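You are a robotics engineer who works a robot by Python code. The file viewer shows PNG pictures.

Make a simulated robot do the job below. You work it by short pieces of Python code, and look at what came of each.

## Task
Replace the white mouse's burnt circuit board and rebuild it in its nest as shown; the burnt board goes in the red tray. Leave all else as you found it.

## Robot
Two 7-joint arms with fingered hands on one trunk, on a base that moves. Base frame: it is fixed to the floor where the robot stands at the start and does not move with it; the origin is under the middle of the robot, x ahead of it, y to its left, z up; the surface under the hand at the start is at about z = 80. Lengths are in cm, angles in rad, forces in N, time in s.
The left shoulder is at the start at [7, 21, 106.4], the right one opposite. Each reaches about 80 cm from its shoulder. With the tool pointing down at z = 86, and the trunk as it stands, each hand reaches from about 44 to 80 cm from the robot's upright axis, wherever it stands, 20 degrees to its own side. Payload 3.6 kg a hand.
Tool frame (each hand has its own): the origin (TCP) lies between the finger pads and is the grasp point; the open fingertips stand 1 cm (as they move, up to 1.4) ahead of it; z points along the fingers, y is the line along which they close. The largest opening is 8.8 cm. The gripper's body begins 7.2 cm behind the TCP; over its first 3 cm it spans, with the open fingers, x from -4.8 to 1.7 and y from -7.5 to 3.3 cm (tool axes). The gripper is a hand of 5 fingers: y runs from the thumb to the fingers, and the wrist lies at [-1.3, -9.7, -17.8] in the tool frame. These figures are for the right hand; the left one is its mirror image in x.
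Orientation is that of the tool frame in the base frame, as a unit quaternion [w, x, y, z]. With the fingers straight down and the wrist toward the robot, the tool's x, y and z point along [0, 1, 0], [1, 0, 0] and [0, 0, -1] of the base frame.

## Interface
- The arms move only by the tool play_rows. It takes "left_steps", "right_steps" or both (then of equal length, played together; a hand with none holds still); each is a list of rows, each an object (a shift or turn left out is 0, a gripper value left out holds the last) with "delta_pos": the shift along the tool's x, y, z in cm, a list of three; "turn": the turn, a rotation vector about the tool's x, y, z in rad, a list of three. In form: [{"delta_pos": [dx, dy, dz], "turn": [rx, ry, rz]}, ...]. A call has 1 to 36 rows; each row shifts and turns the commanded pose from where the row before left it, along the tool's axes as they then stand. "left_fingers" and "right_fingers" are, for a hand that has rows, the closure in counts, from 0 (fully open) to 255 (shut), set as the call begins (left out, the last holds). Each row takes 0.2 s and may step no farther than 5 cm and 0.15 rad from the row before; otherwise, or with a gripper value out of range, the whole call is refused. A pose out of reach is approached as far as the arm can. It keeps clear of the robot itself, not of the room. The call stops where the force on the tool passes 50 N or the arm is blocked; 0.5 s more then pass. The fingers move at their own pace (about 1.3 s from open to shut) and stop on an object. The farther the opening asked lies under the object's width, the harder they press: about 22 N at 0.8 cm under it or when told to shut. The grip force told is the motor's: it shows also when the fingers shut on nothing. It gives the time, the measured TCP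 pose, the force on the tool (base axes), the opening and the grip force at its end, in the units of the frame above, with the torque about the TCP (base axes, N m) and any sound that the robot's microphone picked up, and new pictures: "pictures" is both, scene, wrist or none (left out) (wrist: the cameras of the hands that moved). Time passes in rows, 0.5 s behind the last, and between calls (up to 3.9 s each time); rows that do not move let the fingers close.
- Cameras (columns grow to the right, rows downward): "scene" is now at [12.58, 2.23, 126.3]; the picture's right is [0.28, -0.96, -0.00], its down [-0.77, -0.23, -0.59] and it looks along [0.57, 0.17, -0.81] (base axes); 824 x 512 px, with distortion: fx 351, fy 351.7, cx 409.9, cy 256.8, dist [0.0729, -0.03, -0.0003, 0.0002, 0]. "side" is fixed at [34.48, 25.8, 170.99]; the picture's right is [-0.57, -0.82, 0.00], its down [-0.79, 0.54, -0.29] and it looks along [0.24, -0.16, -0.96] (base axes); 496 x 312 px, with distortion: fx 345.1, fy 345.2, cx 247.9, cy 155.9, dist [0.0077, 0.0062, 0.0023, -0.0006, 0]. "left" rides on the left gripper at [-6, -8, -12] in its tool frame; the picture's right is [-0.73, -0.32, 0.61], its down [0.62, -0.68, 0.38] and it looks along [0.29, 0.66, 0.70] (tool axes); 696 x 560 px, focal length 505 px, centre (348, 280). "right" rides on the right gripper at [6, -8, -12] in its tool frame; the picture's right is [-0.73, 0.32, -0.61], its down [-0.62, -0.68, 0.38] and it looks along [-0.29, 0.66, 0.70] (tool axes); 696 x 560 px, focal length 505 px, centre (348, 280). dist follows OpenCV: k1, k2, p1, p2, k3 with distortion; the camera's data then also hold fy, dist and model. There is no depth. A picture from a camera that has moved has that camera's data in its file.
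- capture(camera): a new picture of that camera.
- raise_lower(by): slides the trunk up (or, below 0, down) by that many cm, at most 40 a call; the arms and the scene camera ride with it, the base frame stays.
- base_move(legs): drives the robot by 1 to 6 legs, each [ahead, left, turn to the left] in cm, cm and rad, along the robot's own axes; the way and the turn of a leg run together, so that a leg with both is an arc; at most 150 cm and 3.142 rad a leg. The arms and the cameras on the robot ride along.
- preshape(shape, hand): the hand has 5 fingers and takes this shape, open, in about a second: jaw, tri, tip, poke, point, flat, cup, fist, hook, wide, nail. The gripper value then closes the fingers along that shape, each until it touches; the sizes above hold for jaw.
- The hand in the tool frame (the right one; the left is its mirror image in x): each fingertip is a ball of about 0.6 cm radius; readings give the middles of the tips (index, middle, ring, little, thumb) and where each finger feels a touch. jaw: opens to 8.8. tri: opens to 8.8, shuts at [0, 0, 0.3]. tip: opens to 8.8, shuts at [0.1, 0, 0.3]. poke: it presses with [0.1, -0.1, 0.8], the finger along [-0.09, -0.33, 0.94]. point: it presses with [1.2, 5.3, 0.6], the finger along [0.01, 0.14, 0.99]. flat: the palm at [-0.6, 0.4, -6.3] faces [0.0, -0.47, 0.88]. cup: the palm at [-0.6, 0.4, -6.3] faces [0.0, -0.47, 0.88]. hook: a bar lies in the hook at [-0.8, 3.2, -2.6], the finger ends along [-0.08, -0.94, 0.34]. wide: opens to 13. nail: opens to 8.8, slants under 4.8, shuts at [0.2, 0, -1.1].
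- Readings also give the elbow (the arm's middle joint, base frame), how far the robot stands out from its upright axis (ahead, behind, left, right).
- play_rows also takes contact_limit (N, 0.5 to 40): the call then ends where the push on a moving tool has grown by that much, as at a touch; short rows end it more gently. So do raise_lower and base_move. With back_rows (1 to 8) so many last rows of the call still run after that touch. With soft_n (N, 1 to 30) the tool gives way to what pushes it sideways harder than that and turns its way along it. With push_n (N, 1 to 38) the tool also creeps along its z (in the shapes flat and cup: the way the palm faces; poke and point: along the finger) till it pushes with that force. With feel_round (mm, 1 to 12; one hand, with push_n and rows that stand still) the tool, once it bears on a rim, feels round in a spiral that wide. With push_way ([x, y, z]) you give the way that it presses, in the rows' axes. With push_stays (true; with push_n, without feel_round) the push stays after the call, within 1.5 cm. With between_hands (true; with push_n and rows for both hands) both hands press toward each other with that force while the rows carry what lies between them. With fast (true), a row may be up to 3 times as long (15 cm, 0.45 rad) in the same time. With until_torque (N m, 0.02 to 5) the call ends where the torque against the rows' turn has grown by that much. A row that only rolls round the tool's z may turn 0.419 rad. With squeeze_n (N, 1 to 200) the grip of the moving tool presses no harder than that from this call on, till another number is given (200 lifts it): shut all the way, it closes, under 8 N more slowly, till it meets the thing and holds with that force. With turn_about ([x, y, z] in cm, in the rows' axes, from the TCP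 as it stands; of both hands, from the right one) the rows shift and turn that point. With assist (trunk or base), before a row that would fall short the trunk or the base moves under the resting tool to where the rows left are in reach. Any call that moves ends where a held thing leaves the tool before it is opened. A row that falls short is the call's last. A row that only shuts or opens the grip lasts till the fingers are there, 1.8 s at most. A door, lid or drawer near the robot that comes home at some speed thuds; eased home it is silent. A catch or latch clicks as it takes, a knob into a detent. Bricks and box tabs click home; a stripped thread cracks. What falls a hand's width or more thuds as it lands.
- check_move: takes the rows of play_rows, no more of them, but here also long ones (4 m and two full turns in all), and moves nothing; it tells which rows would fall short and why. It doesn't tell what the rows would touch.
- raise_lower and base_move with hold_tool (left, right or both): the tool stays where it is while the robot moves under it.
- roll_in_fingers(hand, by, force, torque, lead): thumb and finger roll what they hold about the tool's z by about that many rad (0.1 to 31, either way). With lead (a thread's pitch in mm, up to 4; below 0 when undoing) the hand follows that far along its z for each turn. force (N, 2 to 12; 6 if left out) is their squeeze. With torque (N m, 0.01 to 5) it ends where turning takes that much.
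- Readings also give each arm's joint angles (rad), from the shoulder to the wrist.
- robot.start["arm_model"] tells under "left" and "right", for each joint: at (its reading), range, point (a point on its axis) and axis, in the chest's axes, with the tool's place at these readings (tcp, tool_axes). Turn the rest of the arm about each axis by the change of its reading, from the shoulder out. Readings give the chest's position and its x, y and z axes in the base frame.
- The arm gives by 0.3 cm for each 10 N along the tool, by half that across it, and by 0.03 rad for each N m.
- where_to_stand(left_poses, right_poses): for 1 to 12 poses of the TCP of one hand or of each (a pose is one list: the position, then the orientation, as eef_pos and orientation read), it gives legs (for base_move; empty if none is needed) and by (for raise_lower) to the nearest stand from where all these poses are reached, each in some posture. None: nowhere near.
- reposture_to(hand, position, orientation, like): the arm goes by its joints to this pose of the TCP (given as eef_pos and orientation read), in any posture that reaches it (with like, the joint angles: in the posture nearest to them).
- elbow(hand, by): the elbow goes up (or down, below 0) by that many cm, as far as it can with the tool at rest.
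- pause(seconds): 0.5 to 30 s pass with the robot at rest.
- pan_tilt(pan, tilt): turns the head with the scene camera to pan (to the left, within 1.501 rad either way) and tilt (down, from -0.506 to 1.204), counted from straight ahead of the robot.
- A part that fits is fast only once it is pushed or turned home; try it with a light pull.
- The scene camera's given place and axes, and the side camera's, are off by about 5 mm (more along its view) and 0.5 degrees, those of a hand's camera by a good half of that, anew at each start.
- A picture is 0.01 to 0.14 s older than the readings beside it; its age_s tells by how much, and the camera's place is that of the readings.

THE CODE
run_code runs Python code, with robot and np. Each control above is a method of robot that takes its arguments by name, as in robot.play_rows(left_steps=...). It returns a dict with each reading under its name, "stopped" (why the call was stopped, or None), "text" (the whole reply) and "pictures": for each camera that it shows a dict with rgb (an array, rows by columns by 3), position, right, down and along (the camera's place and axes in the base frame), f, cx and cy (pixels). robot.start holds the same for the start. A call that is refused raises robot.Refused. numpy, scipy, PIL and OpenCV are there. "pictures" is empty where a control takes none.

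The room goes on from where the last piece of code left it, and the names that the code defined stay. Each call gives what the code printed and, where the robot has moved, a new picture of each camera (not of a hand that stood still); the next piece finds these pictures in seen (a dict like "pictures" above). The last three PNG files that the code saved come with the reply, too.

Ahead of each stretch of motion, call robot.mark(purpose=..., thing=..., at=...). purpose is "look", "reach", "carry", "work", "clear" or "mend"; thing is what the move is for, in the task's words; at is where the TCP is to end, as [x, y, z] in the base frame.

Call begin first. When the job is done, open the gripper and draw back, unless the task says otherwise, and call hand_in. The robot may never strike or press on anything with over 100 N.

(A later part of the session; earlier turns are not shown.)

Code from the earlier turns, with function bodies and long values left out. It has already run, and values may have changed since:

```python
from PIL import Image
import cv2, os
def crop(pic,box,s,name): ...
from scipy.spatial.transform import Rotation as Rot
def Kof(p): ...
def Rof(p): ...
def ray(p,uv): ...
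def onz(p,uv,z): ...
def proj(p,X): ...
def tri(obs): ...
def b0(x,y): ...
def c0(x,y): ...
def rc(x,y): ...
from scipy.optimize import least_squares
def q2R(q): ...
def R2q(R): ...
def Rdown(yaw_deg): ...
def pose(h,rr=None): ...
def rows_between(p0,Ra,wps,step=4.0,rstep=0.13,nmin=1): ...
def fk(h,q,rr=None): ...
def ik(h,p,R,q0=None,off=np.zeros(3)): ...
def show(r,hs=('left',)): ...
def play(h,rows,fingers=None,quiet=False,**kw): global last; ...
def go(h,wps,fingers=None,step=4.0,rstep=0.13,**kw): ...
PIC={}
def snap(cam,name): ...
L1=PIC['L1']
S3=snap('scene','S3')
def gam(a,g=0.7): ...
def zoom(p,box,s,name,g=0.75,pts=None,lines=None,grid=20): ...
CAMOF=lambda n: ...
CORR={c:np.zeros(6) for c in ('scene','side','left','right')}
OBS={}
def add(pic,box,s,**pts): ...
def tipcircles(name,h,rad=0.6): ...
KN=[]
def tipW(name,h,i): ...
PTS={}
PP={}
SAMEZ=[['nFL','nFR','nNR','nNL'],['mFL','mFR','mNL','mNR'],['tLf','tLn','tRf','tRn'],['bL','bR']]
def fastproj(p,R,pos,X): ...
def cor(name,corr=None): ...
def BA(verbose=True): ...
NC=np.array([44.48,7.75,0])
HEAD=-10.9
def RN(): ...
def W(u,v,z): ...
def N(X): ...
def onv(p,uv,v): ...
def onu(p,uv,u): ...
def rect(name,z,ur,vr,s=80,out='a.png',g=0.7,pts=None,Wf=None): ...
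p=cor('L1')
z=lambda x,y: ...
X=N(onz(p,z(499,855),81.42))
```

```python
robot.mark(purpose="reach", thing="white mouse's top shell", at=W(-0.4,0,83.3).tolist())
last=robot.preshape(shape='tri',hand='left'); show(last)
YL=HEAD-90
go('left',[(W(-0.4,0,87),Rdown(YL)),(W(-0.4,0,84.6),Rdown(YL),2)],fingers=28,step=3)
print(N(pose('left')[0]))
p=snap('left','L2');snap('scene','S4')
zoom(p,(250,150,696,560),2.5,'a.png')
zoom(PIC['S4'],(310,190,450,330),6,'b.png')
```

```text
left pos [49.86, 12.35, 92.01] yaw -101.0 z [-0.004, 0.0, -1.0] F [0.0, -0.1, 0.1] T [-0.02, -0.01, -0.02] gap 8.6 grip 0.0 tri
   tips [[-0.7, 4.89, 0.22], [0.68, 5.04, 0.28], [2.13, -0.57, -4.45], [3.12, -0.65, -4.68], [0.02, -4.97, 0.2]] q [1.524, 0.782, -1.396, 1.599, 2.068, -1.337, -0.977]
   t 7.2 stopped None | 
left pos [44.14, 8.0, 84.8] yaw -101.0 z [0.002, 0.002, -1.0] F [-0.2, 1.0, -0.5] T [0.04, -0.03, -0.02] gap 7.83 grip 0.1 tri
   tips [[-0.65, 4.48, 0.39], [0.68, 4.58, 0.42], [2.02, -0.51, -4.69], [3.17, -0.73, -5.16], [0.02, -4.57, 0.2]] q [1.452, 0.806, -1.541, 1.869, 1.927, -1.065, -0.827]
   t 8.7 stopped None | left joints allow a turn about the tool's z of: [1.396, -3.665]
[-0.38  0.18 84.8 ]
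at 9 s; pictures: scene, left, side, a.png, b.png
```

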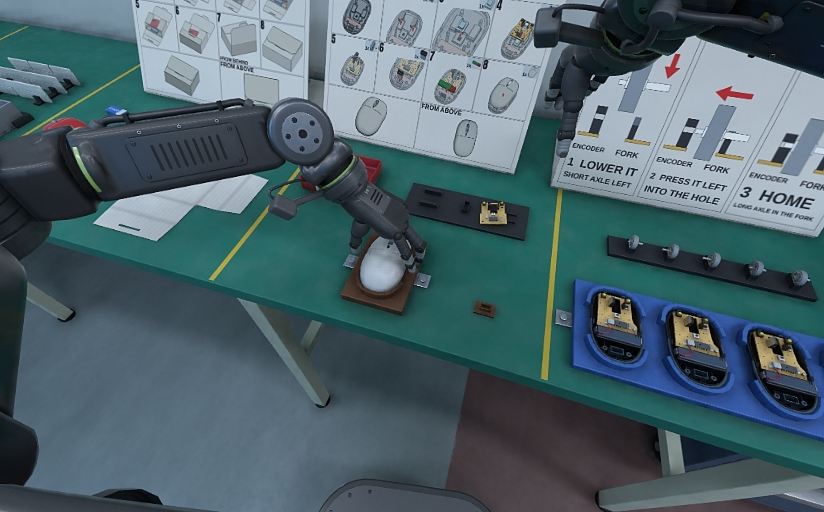

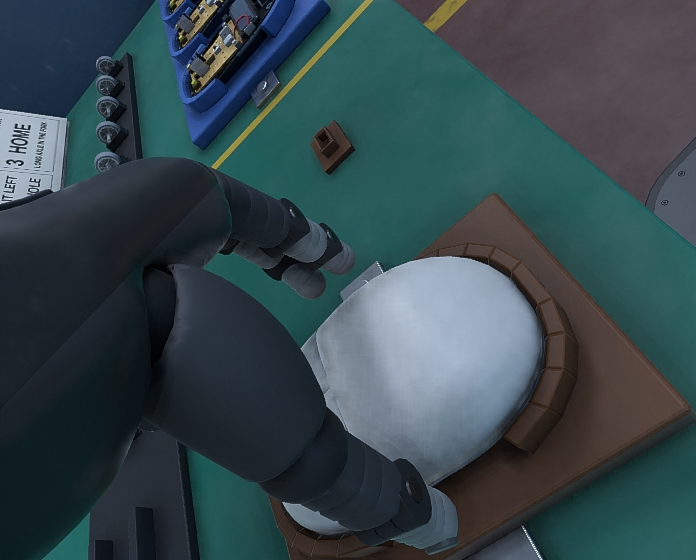

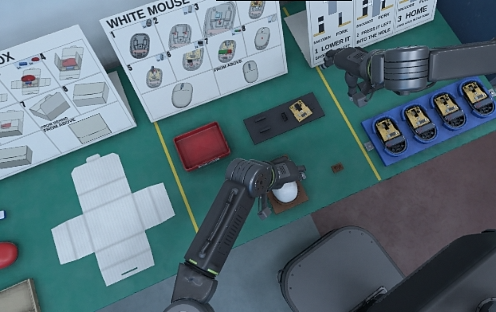

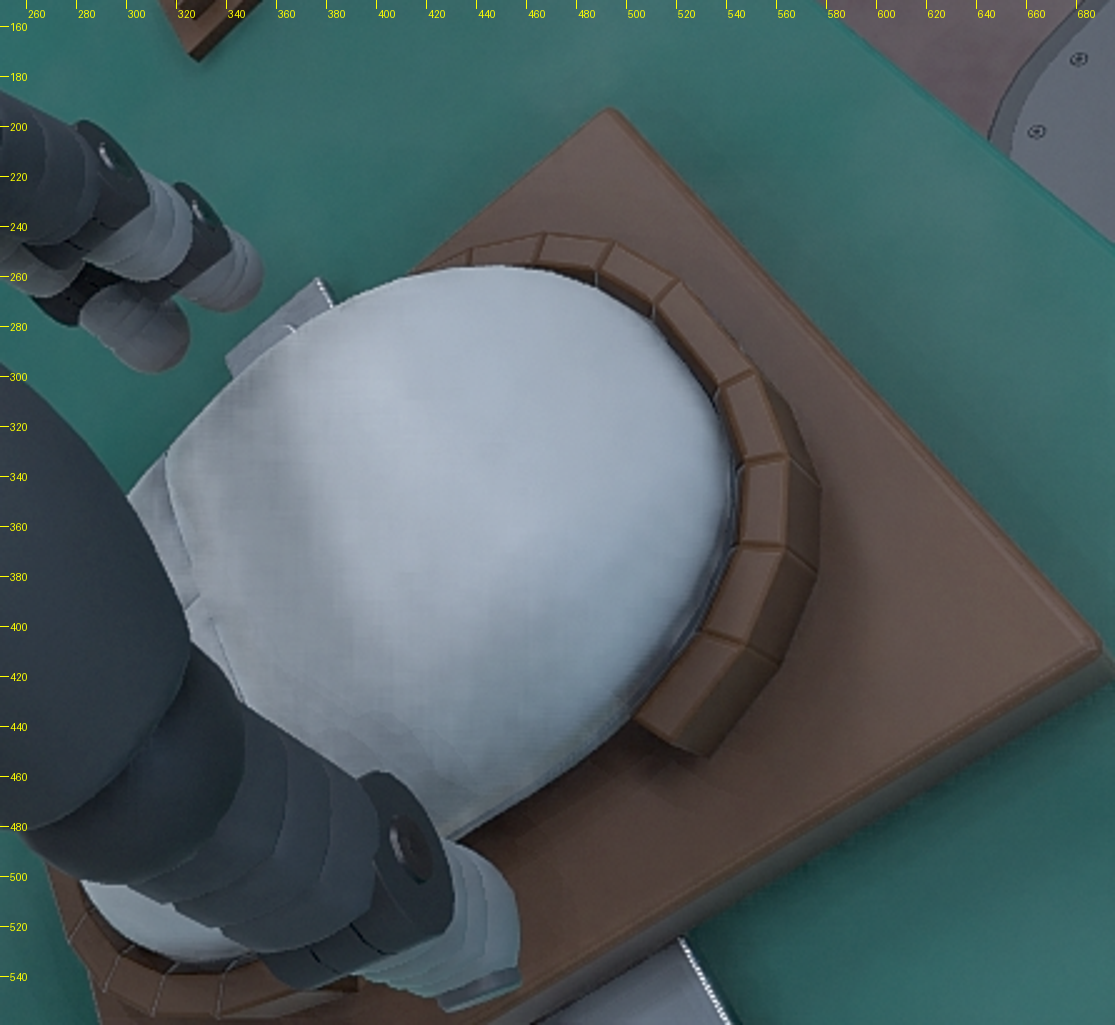

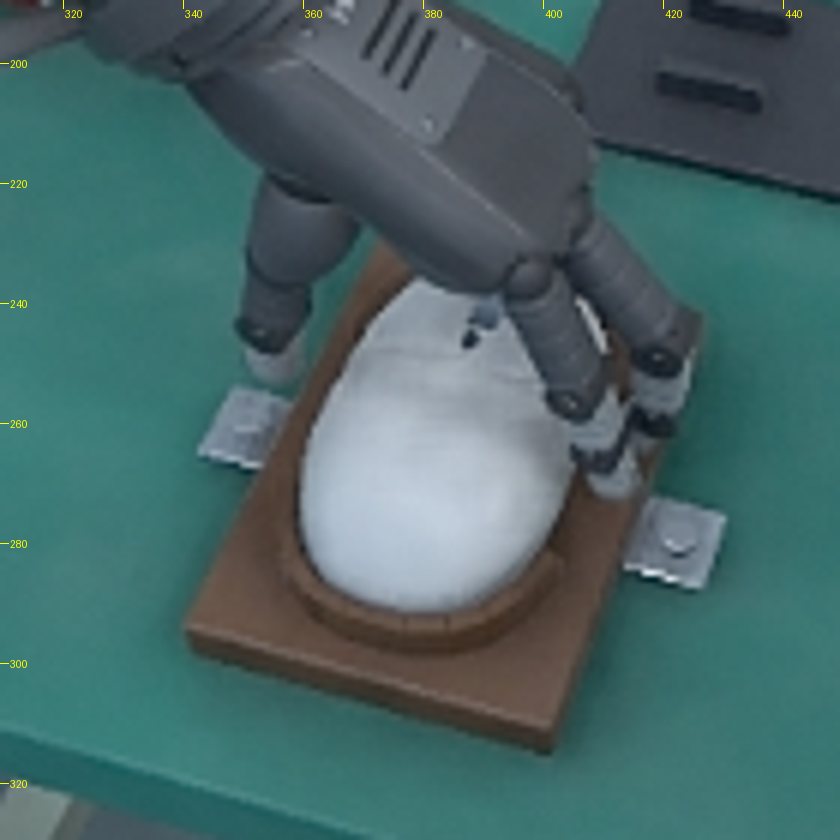

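```python
add('L2',(250,150),2.5,nNR=(608,106),nNL=(1101,642),tRn=(318,278),tRf=(226,357),brFL=(191,53))
add('S4',(310,190),6,nNR=(553,734),nNL=(185,628),tLn=(198,453),bR=(678,538),tRf=(726,517),tRn=(702,588))
robot.mark(purpose="reach", thing="white mouse's top shell", at=W(-0.4,0,83.2).tolist())
go('left',[(W(-0.4,0,83.2),Rdown(YL),2)],fingers=40,step=1.0)
print(N(pose('left')[0]))
Z=lambda n:[{'delta_pos':[0,0,0],'turn':[0,0,0]}]*n
play('left',Z(1),fingers=255,squeeze_n=12)
print(N(pose('left')[0]))
p=snap('left','L3');snap('scene','S5')
zoom(p,(250,150,696,560),2.5,'a.png')
zoom(PIC['S5'],(310,190,450,330),6,'b.png')
```

```text
left pos [44.12, 7.68, 83.1] yaw -101.0 z [0.002, 0.002, -1.0] F [-0.5, 0.4, 0.2] T [0.02, 0.01, 0.02] gap 7.51 grip 0.1 tri
   tips [[-0.73, 4.2, 0.39], [0.77, 4.2, 0.47], [2.03, -0.64, -4.69], [3.0, -0.66, -5.22], [0.02, -4.25, 0.32]] q [1.421, 0.798, -1.552, 1.859, 1.902, -1.042, -0.838]
   t 9.7 stopped None | left joints allow a turn about the tool's z of: [1.396, -3.665]
[-0.34 -0.14 83.1 ]
left pos [44.12, 7.69, 83.05] yaw -101.0 z [0.002, 0.002, -1.0] F [0.6, 0.5, 1.3] T [0.03, 0.0, 0.02] gap 6.3 grip 12.0 tri
   tips [[-0.75, 3.53, 0.29], [0.85, 3.49, 0.32], [2.03, -0.64, -4.69], [3.09, -0.71, -5.18], [-0.02, -3.97, 0.33]] q [1.419, 0.798, -1.552, 1.859, 1.902, -1.04, -0.84]
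   t 11.1 stopped None | left_mean force: [-0.04, 0.04, -0.03] | left_touch: [[-0.65, 3.05, 0.44], [0.7, 3.02, 0.38], -, -, [0.09, -3.44, 0.33]] | right_mean force: [0.08, -0.36, 0.06] | left joints allow a turn about the tool's z of: [1.396, -3.665]
[-0.34 -0.13 83.05]
at 11 s; pictures: scene, left, side, a.png, b.png
```

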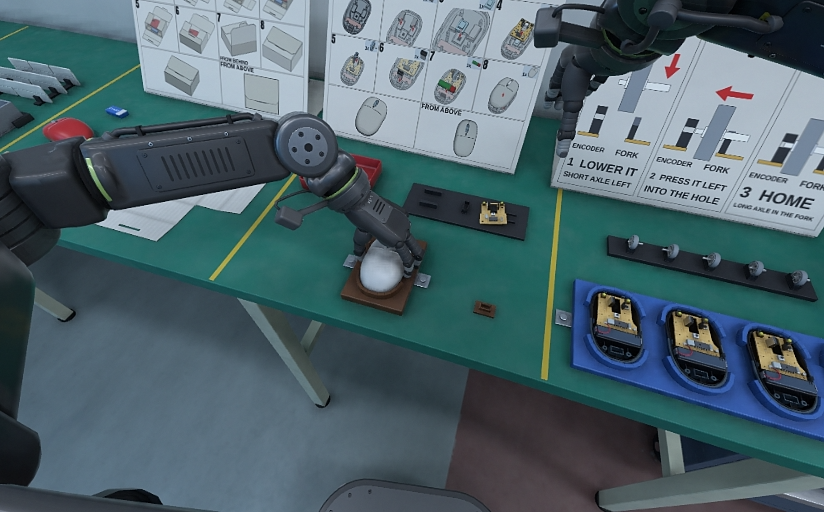

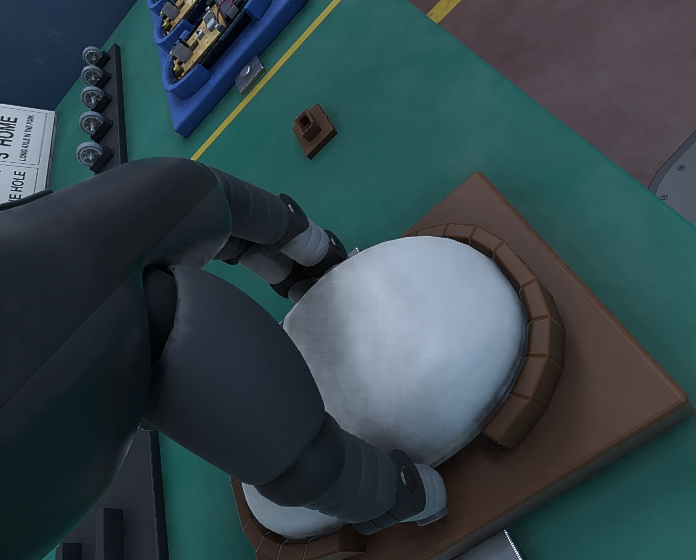

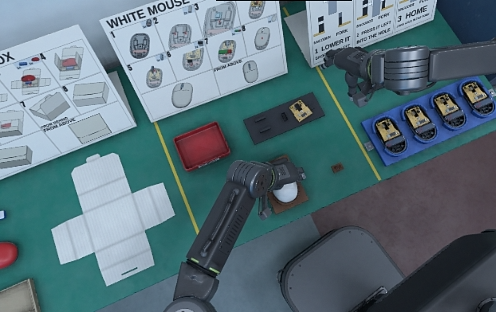

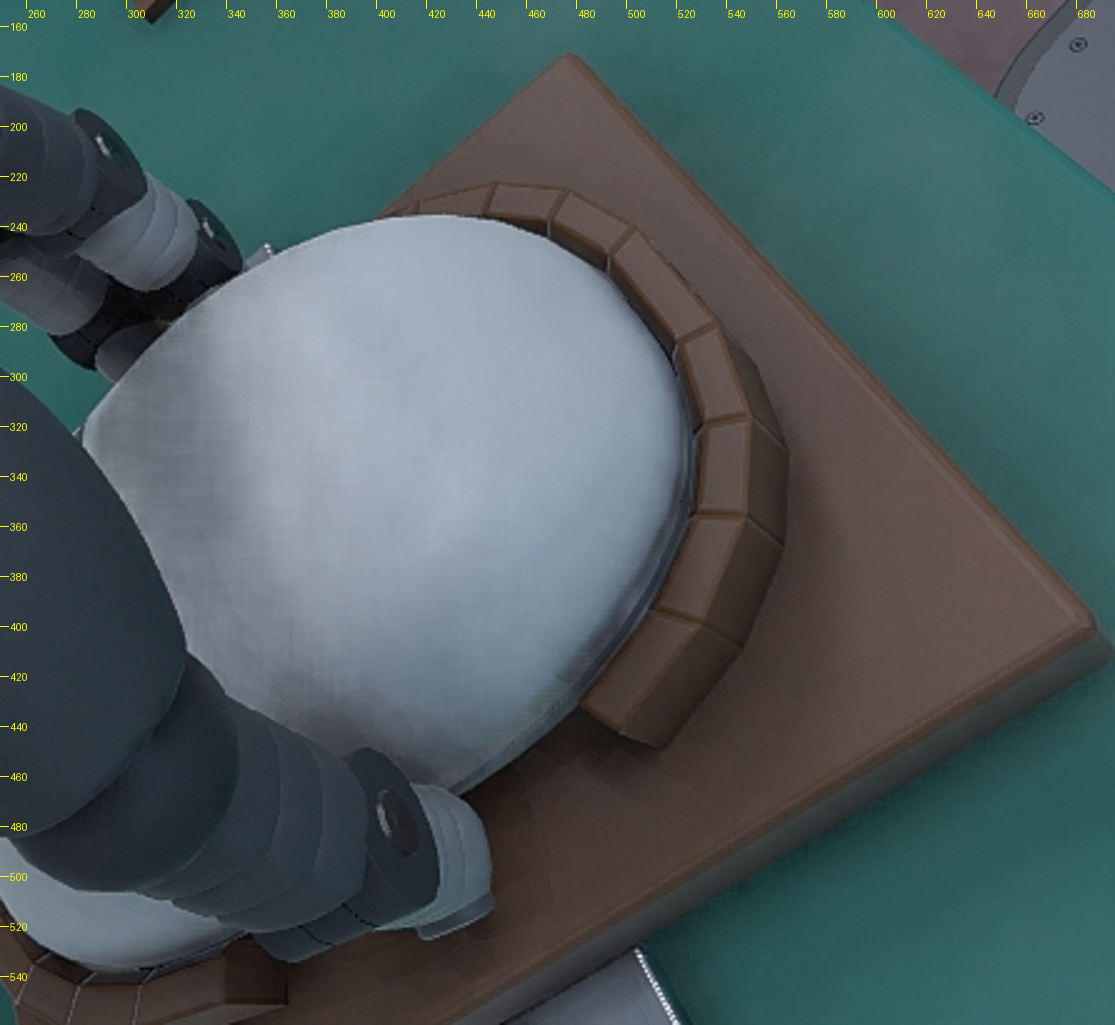

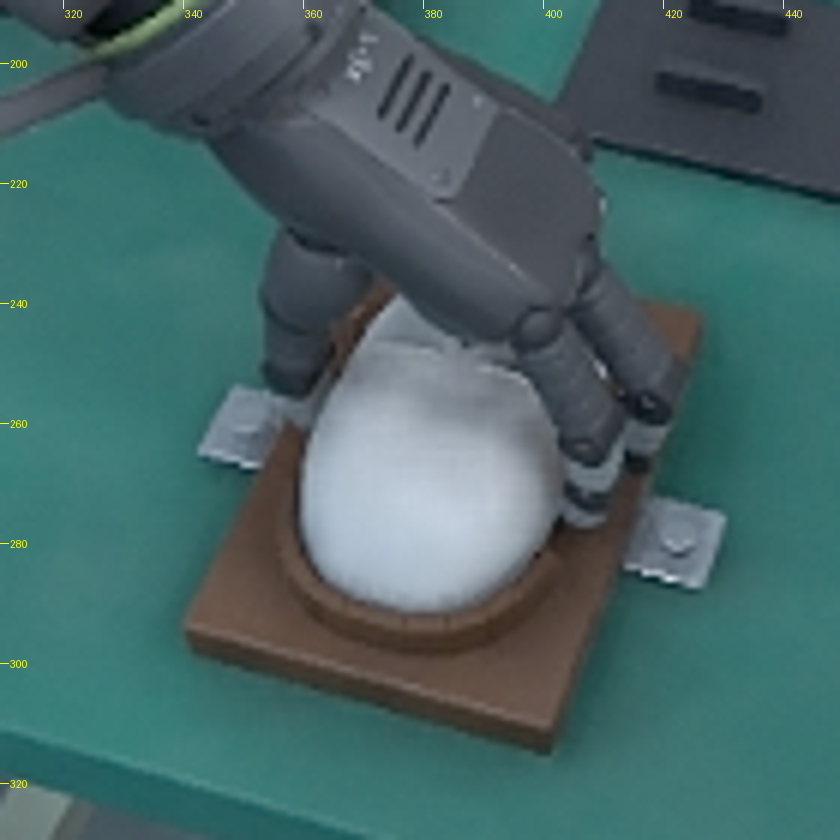

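```python
SHELL_GRIP=pose('left')
robot.mark(purpose="work", thing="white mouse's top shell", at=W(-0.34,-0.13,84.0).tolist())
D=lambda x,y,z,n=1:[{'delta_pos':[x/n,y/n,z/n],'turn':[0,0,0]}]*n
play('left',D(0,0,-0.9,6)+Z(2),contact_limit=12)
print(N(pose('left')[0]))
p=snap('left','L4');snap('scene','S6')
zoom(p,(250,150,696,560),2.5,'a.png')
zoom(PIC['S6'],(310,190,450,330),6,'b.png')
```

```text
left pos [44.3, 7.63, 83.9] yaw -100.6 z [0.002, 0.002, -1.0] F [-0.4, 0.6, -0.6] T [0.0, -0.01, 0.01] gap 6.05 grip 12.3 tri
   tips [[-0.77, 3.42, 0.41], [0.73, 3.44, 0.36], [2.15, -0.42, -5.48], [3.11, -0.41, -5.87], [0.0, -3.66, 0.28]] q [1.431, 0.801, -1.541, 1.866, 1.908, -1.051, -0.82]
   t 12.8 stopped None | left_mean force: [0.02, -0.16, -0.77] | left_touch: [[-0.71, 3.16, 0.52], [0.63, 2.99, 0.32], -, -, [0.0, -3.33, 0.4]] | right_mean force: [0.17, 0.24, 0.11] | left joints allow a turn about the tool's z of: [1.396, -3.665]
[-0.15 -0.15 83.9 ]
at 13 s; pictures: scene, left, side, a.png, b.png
```

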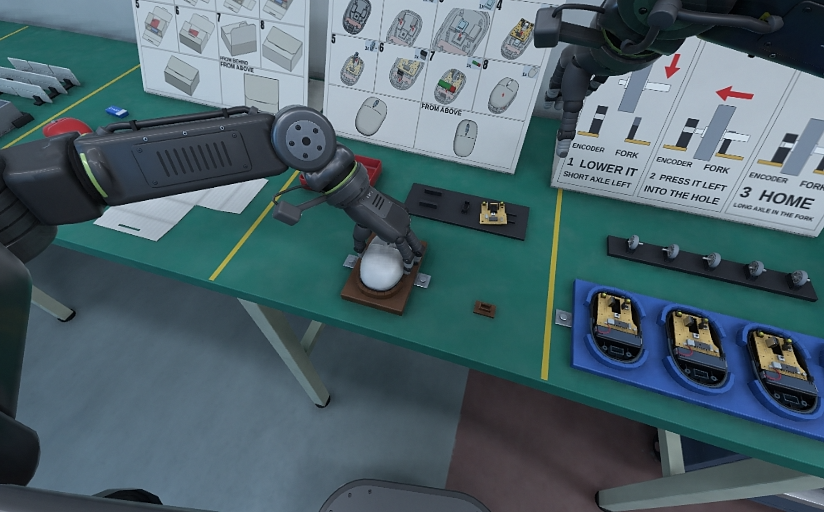

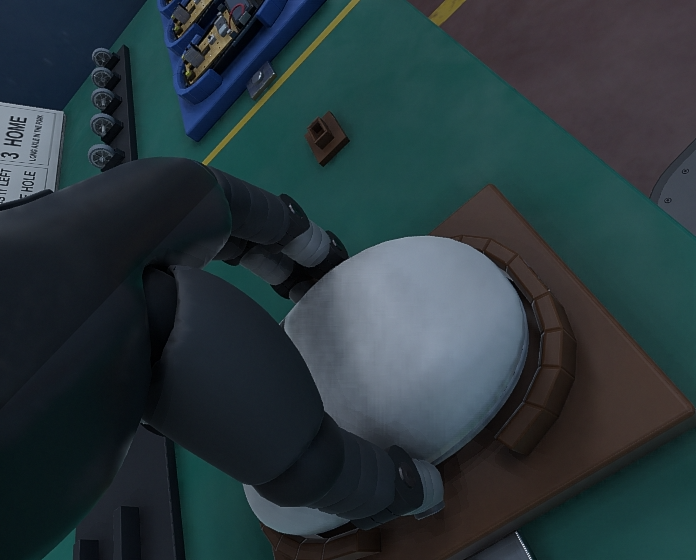

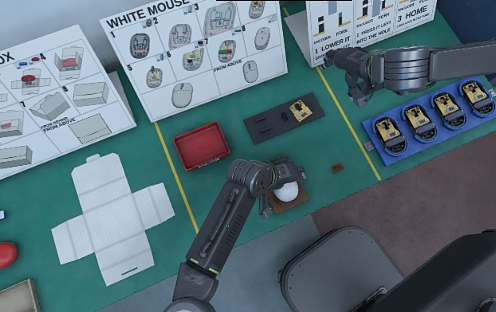

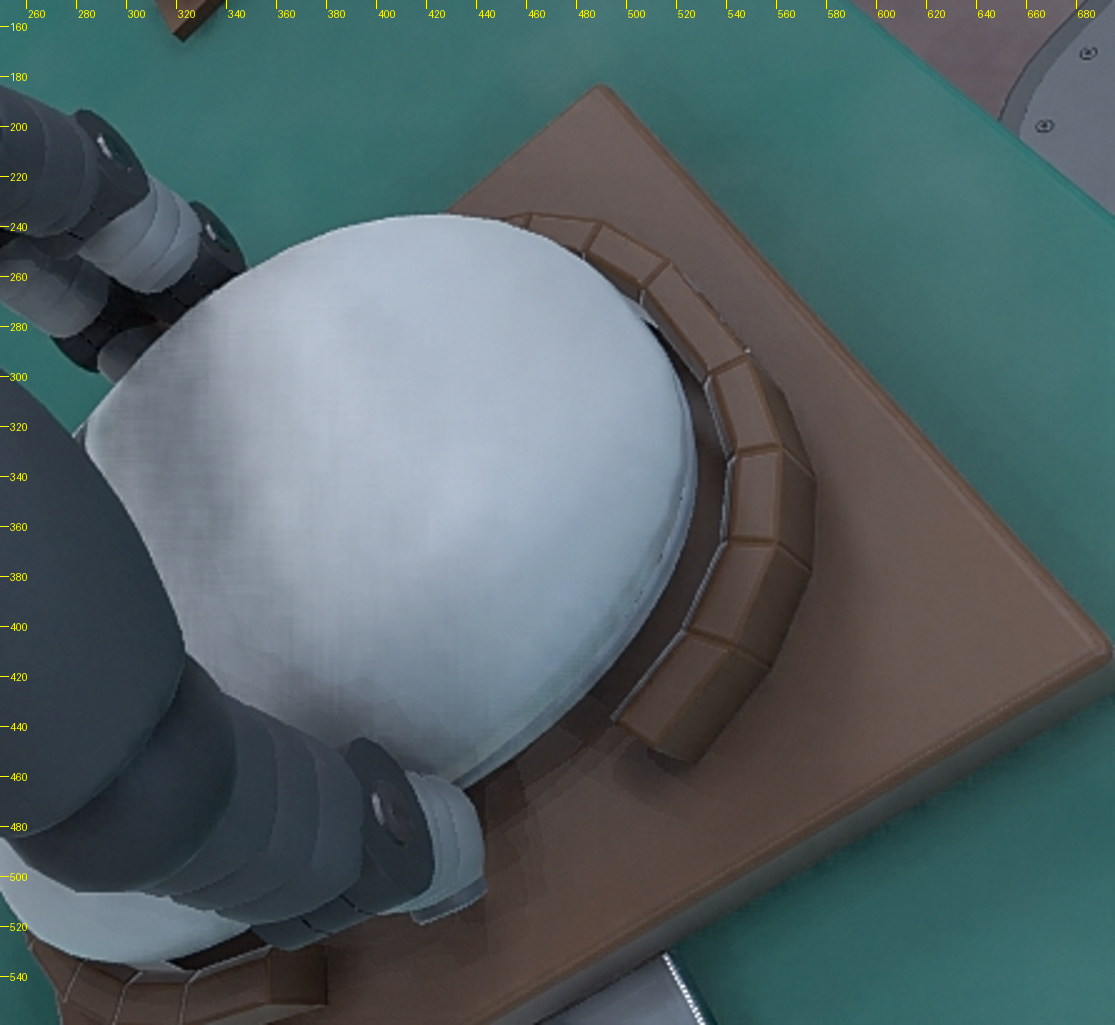

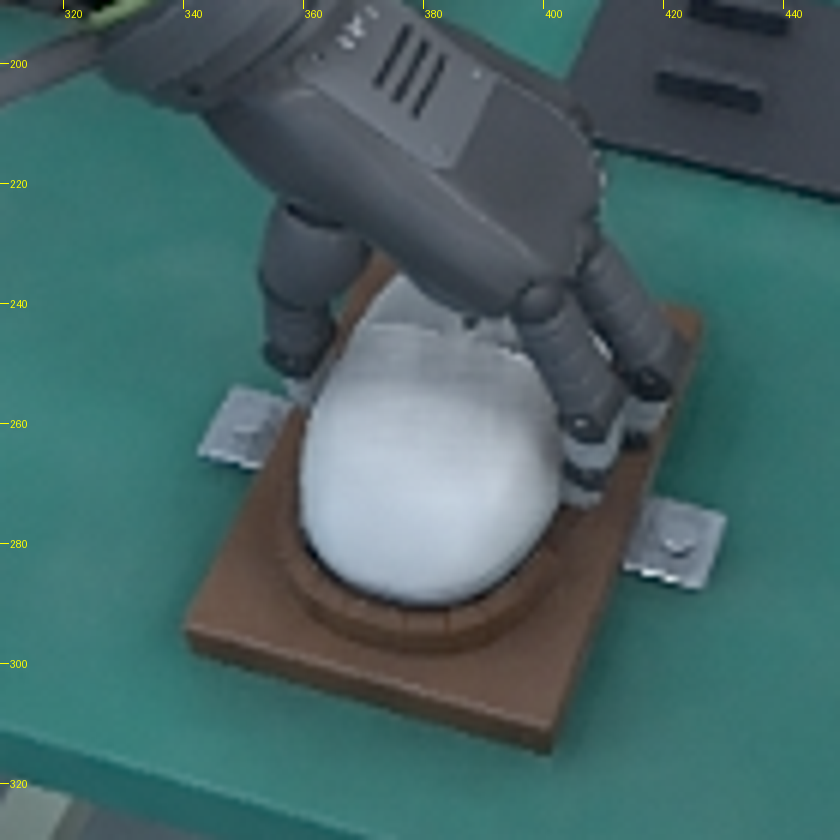

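```python
add('L3',(250,150),2.5,nNR=(570,51),nNL=(1095,622))
add('L4',(250,150),2.5,nNR=(601,84),nNL=(1111,651),brFL=(177,34))
BA(False)
print({k:N(PTS[k]) for k in ('nNR','nNL','nFL','nFR','dpi')})
def zoomc(p,box,s,name,lo=None,hi=None):
    a=p['rgb'][box[1]:box[3],box[0]:box[2]].astype(float)
    lo=np.percentile(a,1) if lo is None else lo;hi=np.percentile(a,99) if hi is None else hi
    q=dict(p);q['rgb']=(np.clip((p['rgb']-lo)/(hi-lo),0,1)*255).astype(np.uint8);zoom(q,box,s,name,g=0.8,grid=10)
zoomc(PIC['L4'],(420,310,560,480),7,'a.png')
zoomc(PIC['L3'],(420,310,560,480),7,'b.png')
zoomc(PIC['S6'],(345,250,420,305),14,'c.png')
```

```text
rms 0.38683227864316083 bad []
scene [0.28 0.23 0.49] [-0.08 -0.5  -0.21]
side [ 0.02  0.25 -0.37] [ 0.44 -0.23  0.06]
left [-0.01  0.08  0.08] [-0.19  0.02 -0.01]
right [ 0.08  0.22 -0.06] [0.1  0.01 0.16]
{'nNR': array([-6.76, -4.73, 81.45]), 'nNL': array([-6.77,  4.74, 81.45]), 'nFL': array([ 6.71,  4.71, 81.45]), 'nFR': array([ 6.69, -4.68, 81.44]), 'dpi': array([ 1.3 ,  0.03, 84.9 ])}
at 13 s; pictures: a.png, b.png, c.png
```

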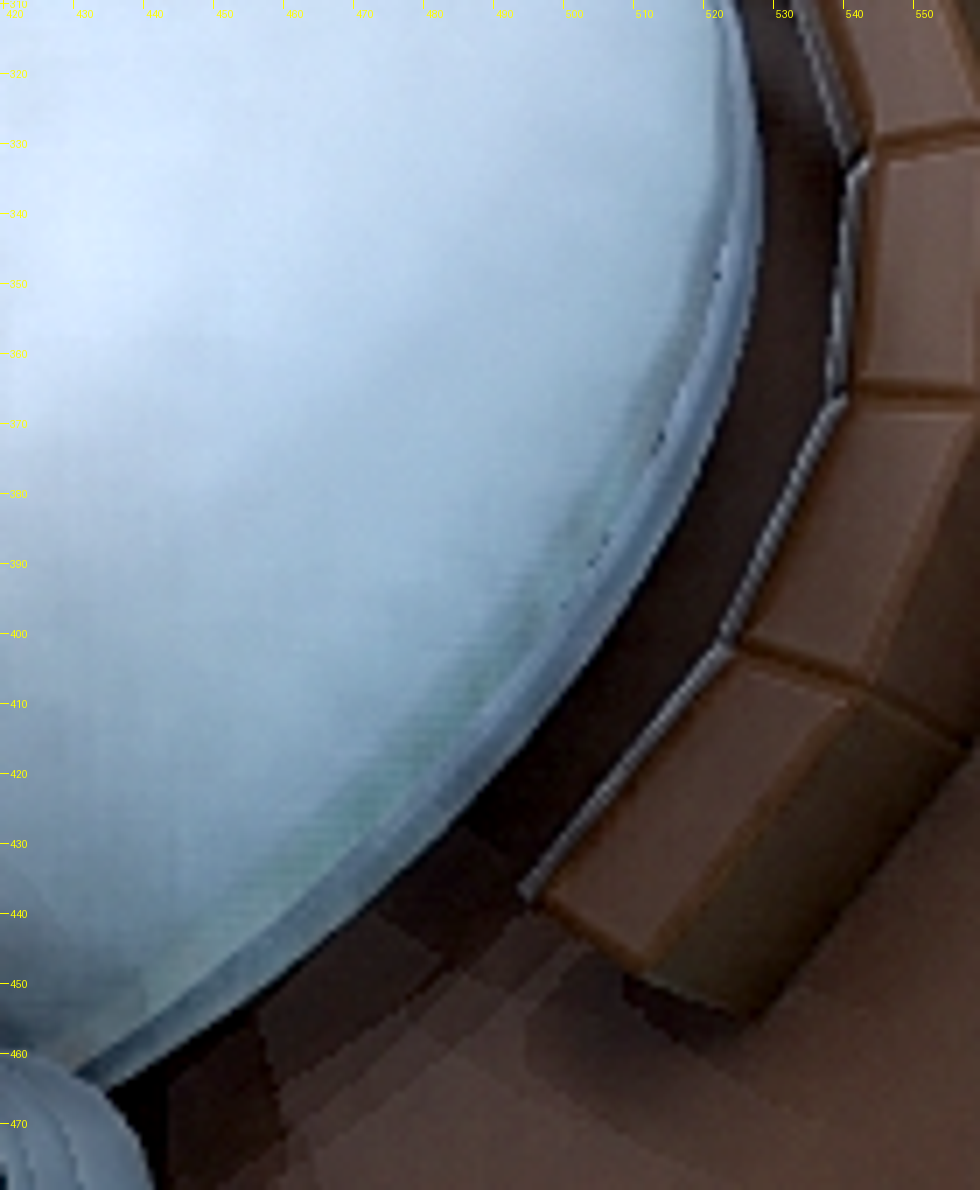

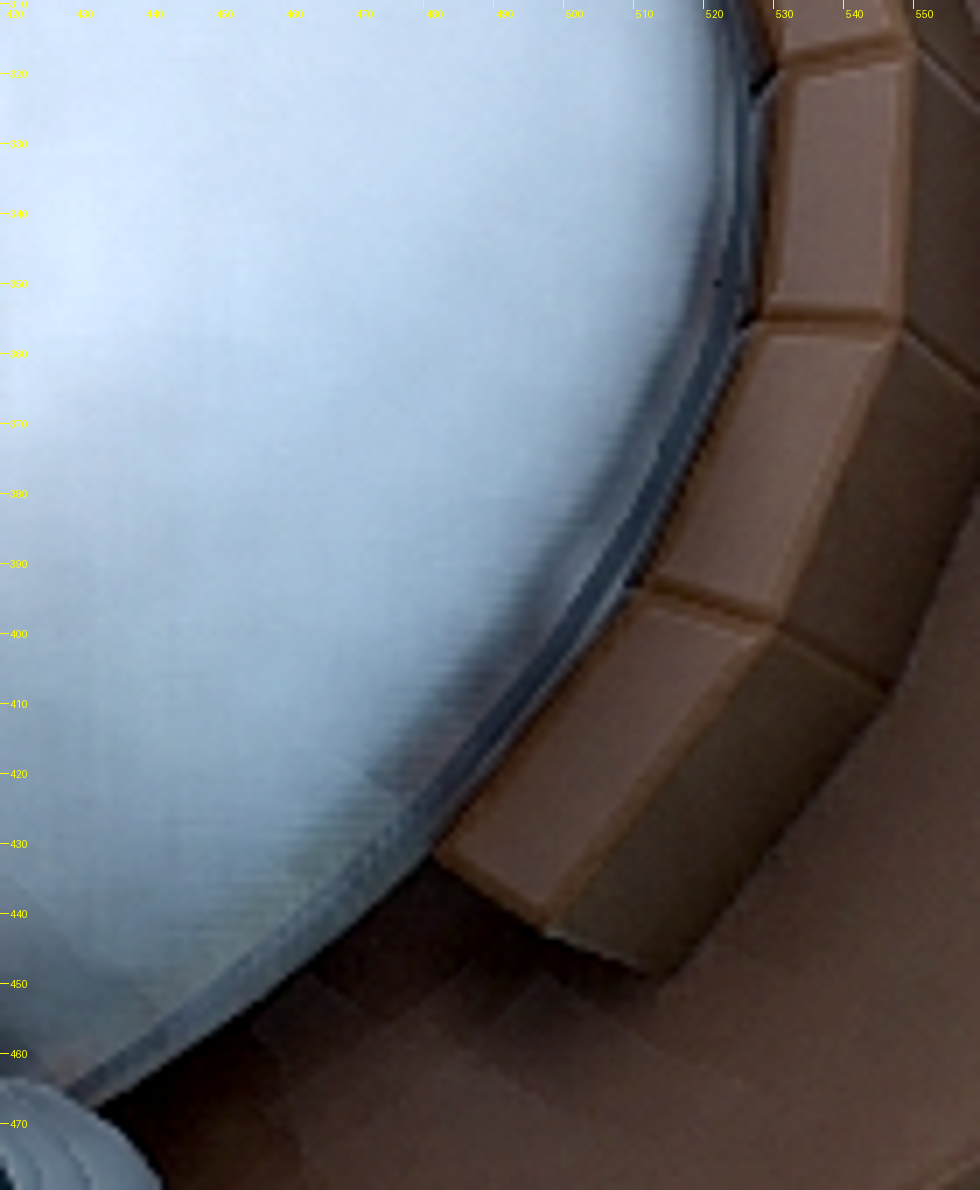

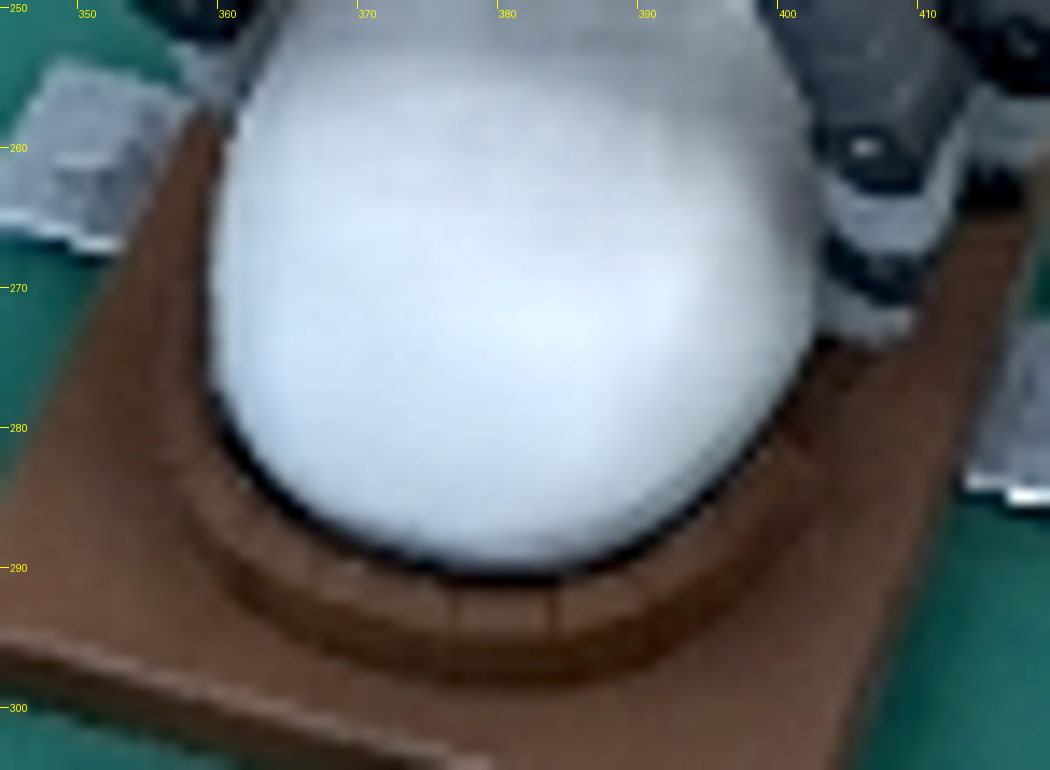

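```python
robot.mark(purpose="mend", thing="white mouse's top shell", at=W(-0.34,-0.1,83.6).tolist())
play('left',D(-0.08,0,0.95,5)+Z(2),contact_limit=4)
print(N(pose('left')[0]))
```

```text
left pos [44.14, 7.66, 83.05] yaw -100.6 z [0.004, 0.002, -1.0] F [1.4, 1.9, 1.8] T [-0.03, 0.01, 0.01] gap 6.02 grip 11.5 tri
   tips [[-0.77, 3.42, 0.41], [0.73, 3.44, 0.36], [2.15, -0.42, -5.48], [3.11, -0.41, -5.87], [0.04, -3.85, 0.32]] q [1.415, 0.801, -1.546, 1.864, 1.895, -1.038, -0.827]
   t 14.4 stopped None | left_mean force: [0.86, 1.09, 1.49] | left_touch: [[-0.72, 3.01, 0.54], [0.7, 3.03, 0.4], -, -, [0.02, -3.38, 0.32]] | right_mean force: [0.23, 0.37, -0.62] | left joints allow a turn about the tool's z of: [1.396, -3.665]
[-0.32 -0.15 83.05]
at 14 s; pictures: scene, left, side
```

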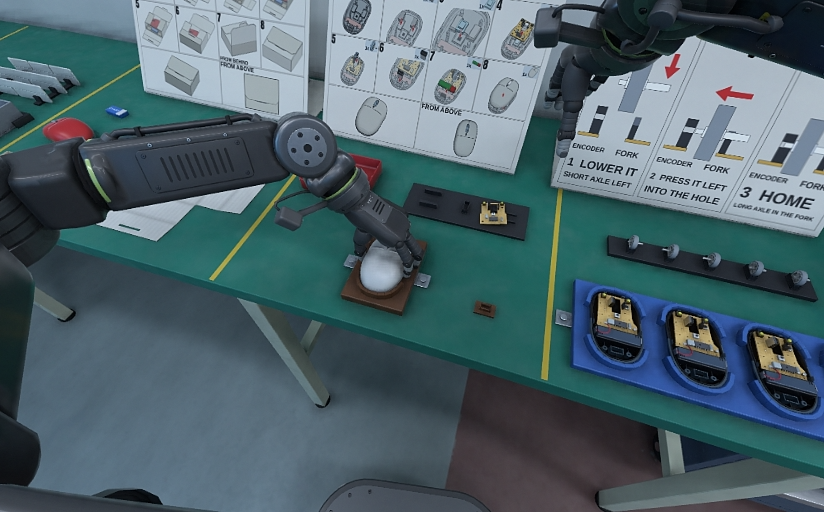

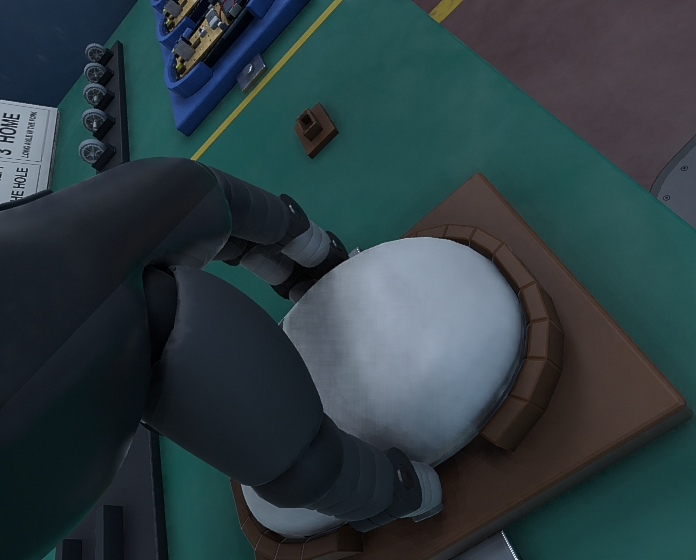

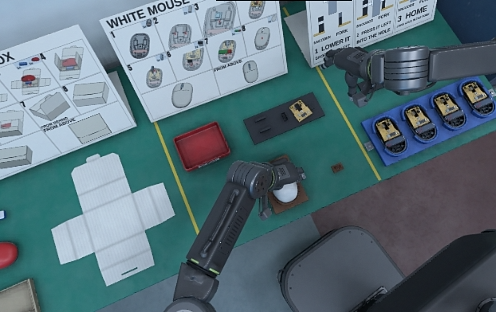

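```python
play('left',Z(2),fingers=48,quiet=True)
play('left',D(0,-0.12,-0.55,1),quiet=True)
play('left',Z(1),fingers=255,squeeze_n=10)
print(N(pose('left')[0]))
SHELL_GRIP=pose('left');snap('left','L5')
robot.mark(purpose="work", thing="white mouse's top shell", at=W(-0.34,0,84.3).tolist())
play('left',D(0,0,-0.7,5)+Z(2),contact_limit=12)
print(N(pose('left')[0]))
p=snap('left','L6');snap('scene','S7')
zoom(PIC['L5'],(250,150,696,560),2.5,'a.png')
zoom(p,(250,150,696,560),2.5,'b.png')
zoom(PIC['S7'],(310,190,450,330),6,'c.png')
```

```text
left pos [44.06, 7.77, 83.51] yaw -100.6 z [0.004, 0.002, -1.0] F [-0.1, 0.9, 0.9] T [0.0, -0.01, -0.02] gap 6.31 grip 9.9 tri
   tips [[-0.76, 3.54, 0.4], [0.73, 3.53, 0.36], [2.07, -0.57, -4.66], [3.07, -0.72, -5.16], [0.05, -3.94, 0.3]] q [1.422, 0.805, -1.539, 1.869, 1.901, -1.047, -0.822]
   t 18.1 stopped None | left_mean force: [-0.03, 0.23, -0.02] | left_touch: [[-0.67, 2.96, 0.41], [0.68, 2.97, 0.37], -, -, [0.03, -3.31, 0.27]] | right_mean force: [0.31, 0.02, 0.04] | left joints allow a turn about the tool's z of: [1.396, -3.665]
[-0.42 -0.06 83.51]
left pos [44.01, 7.89, 84.19] yaw -100.6 z [0.002, 0.002, -1.0] F [1.0, 0.0, -0.7] T [0.02, 0.01, 0.0] gap 5.83 grip 9.5 tri
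   tips [[-0.68, 3.41, 0.41], [0.67, 3.42, 0.32], [2.15, -0.49, -5.48], [3.12, -0.63, -5.94], [0.06, -3.7, 0.26]] q [1.431, 0.808, -1.531, 1.874, 1.908, -1.059, -0.815]
   t 19.7 stopped None | left_mean force: [0.35, 0.13, -1.09] | left_touch: [[-0.63, 2.96, 0.43], [0.69, 3.01, 0.41], -, -, [0.03, -3.35, 0.27]] | right_mean force: [0.0, 0.08, 0.16] | left joints allow a turn about the tool's z of: [1.396, -3.665]
[-0.49  0.05 84.19]
at 20 s; pictures: scene, left, side, a.png, b.png, c.png
```

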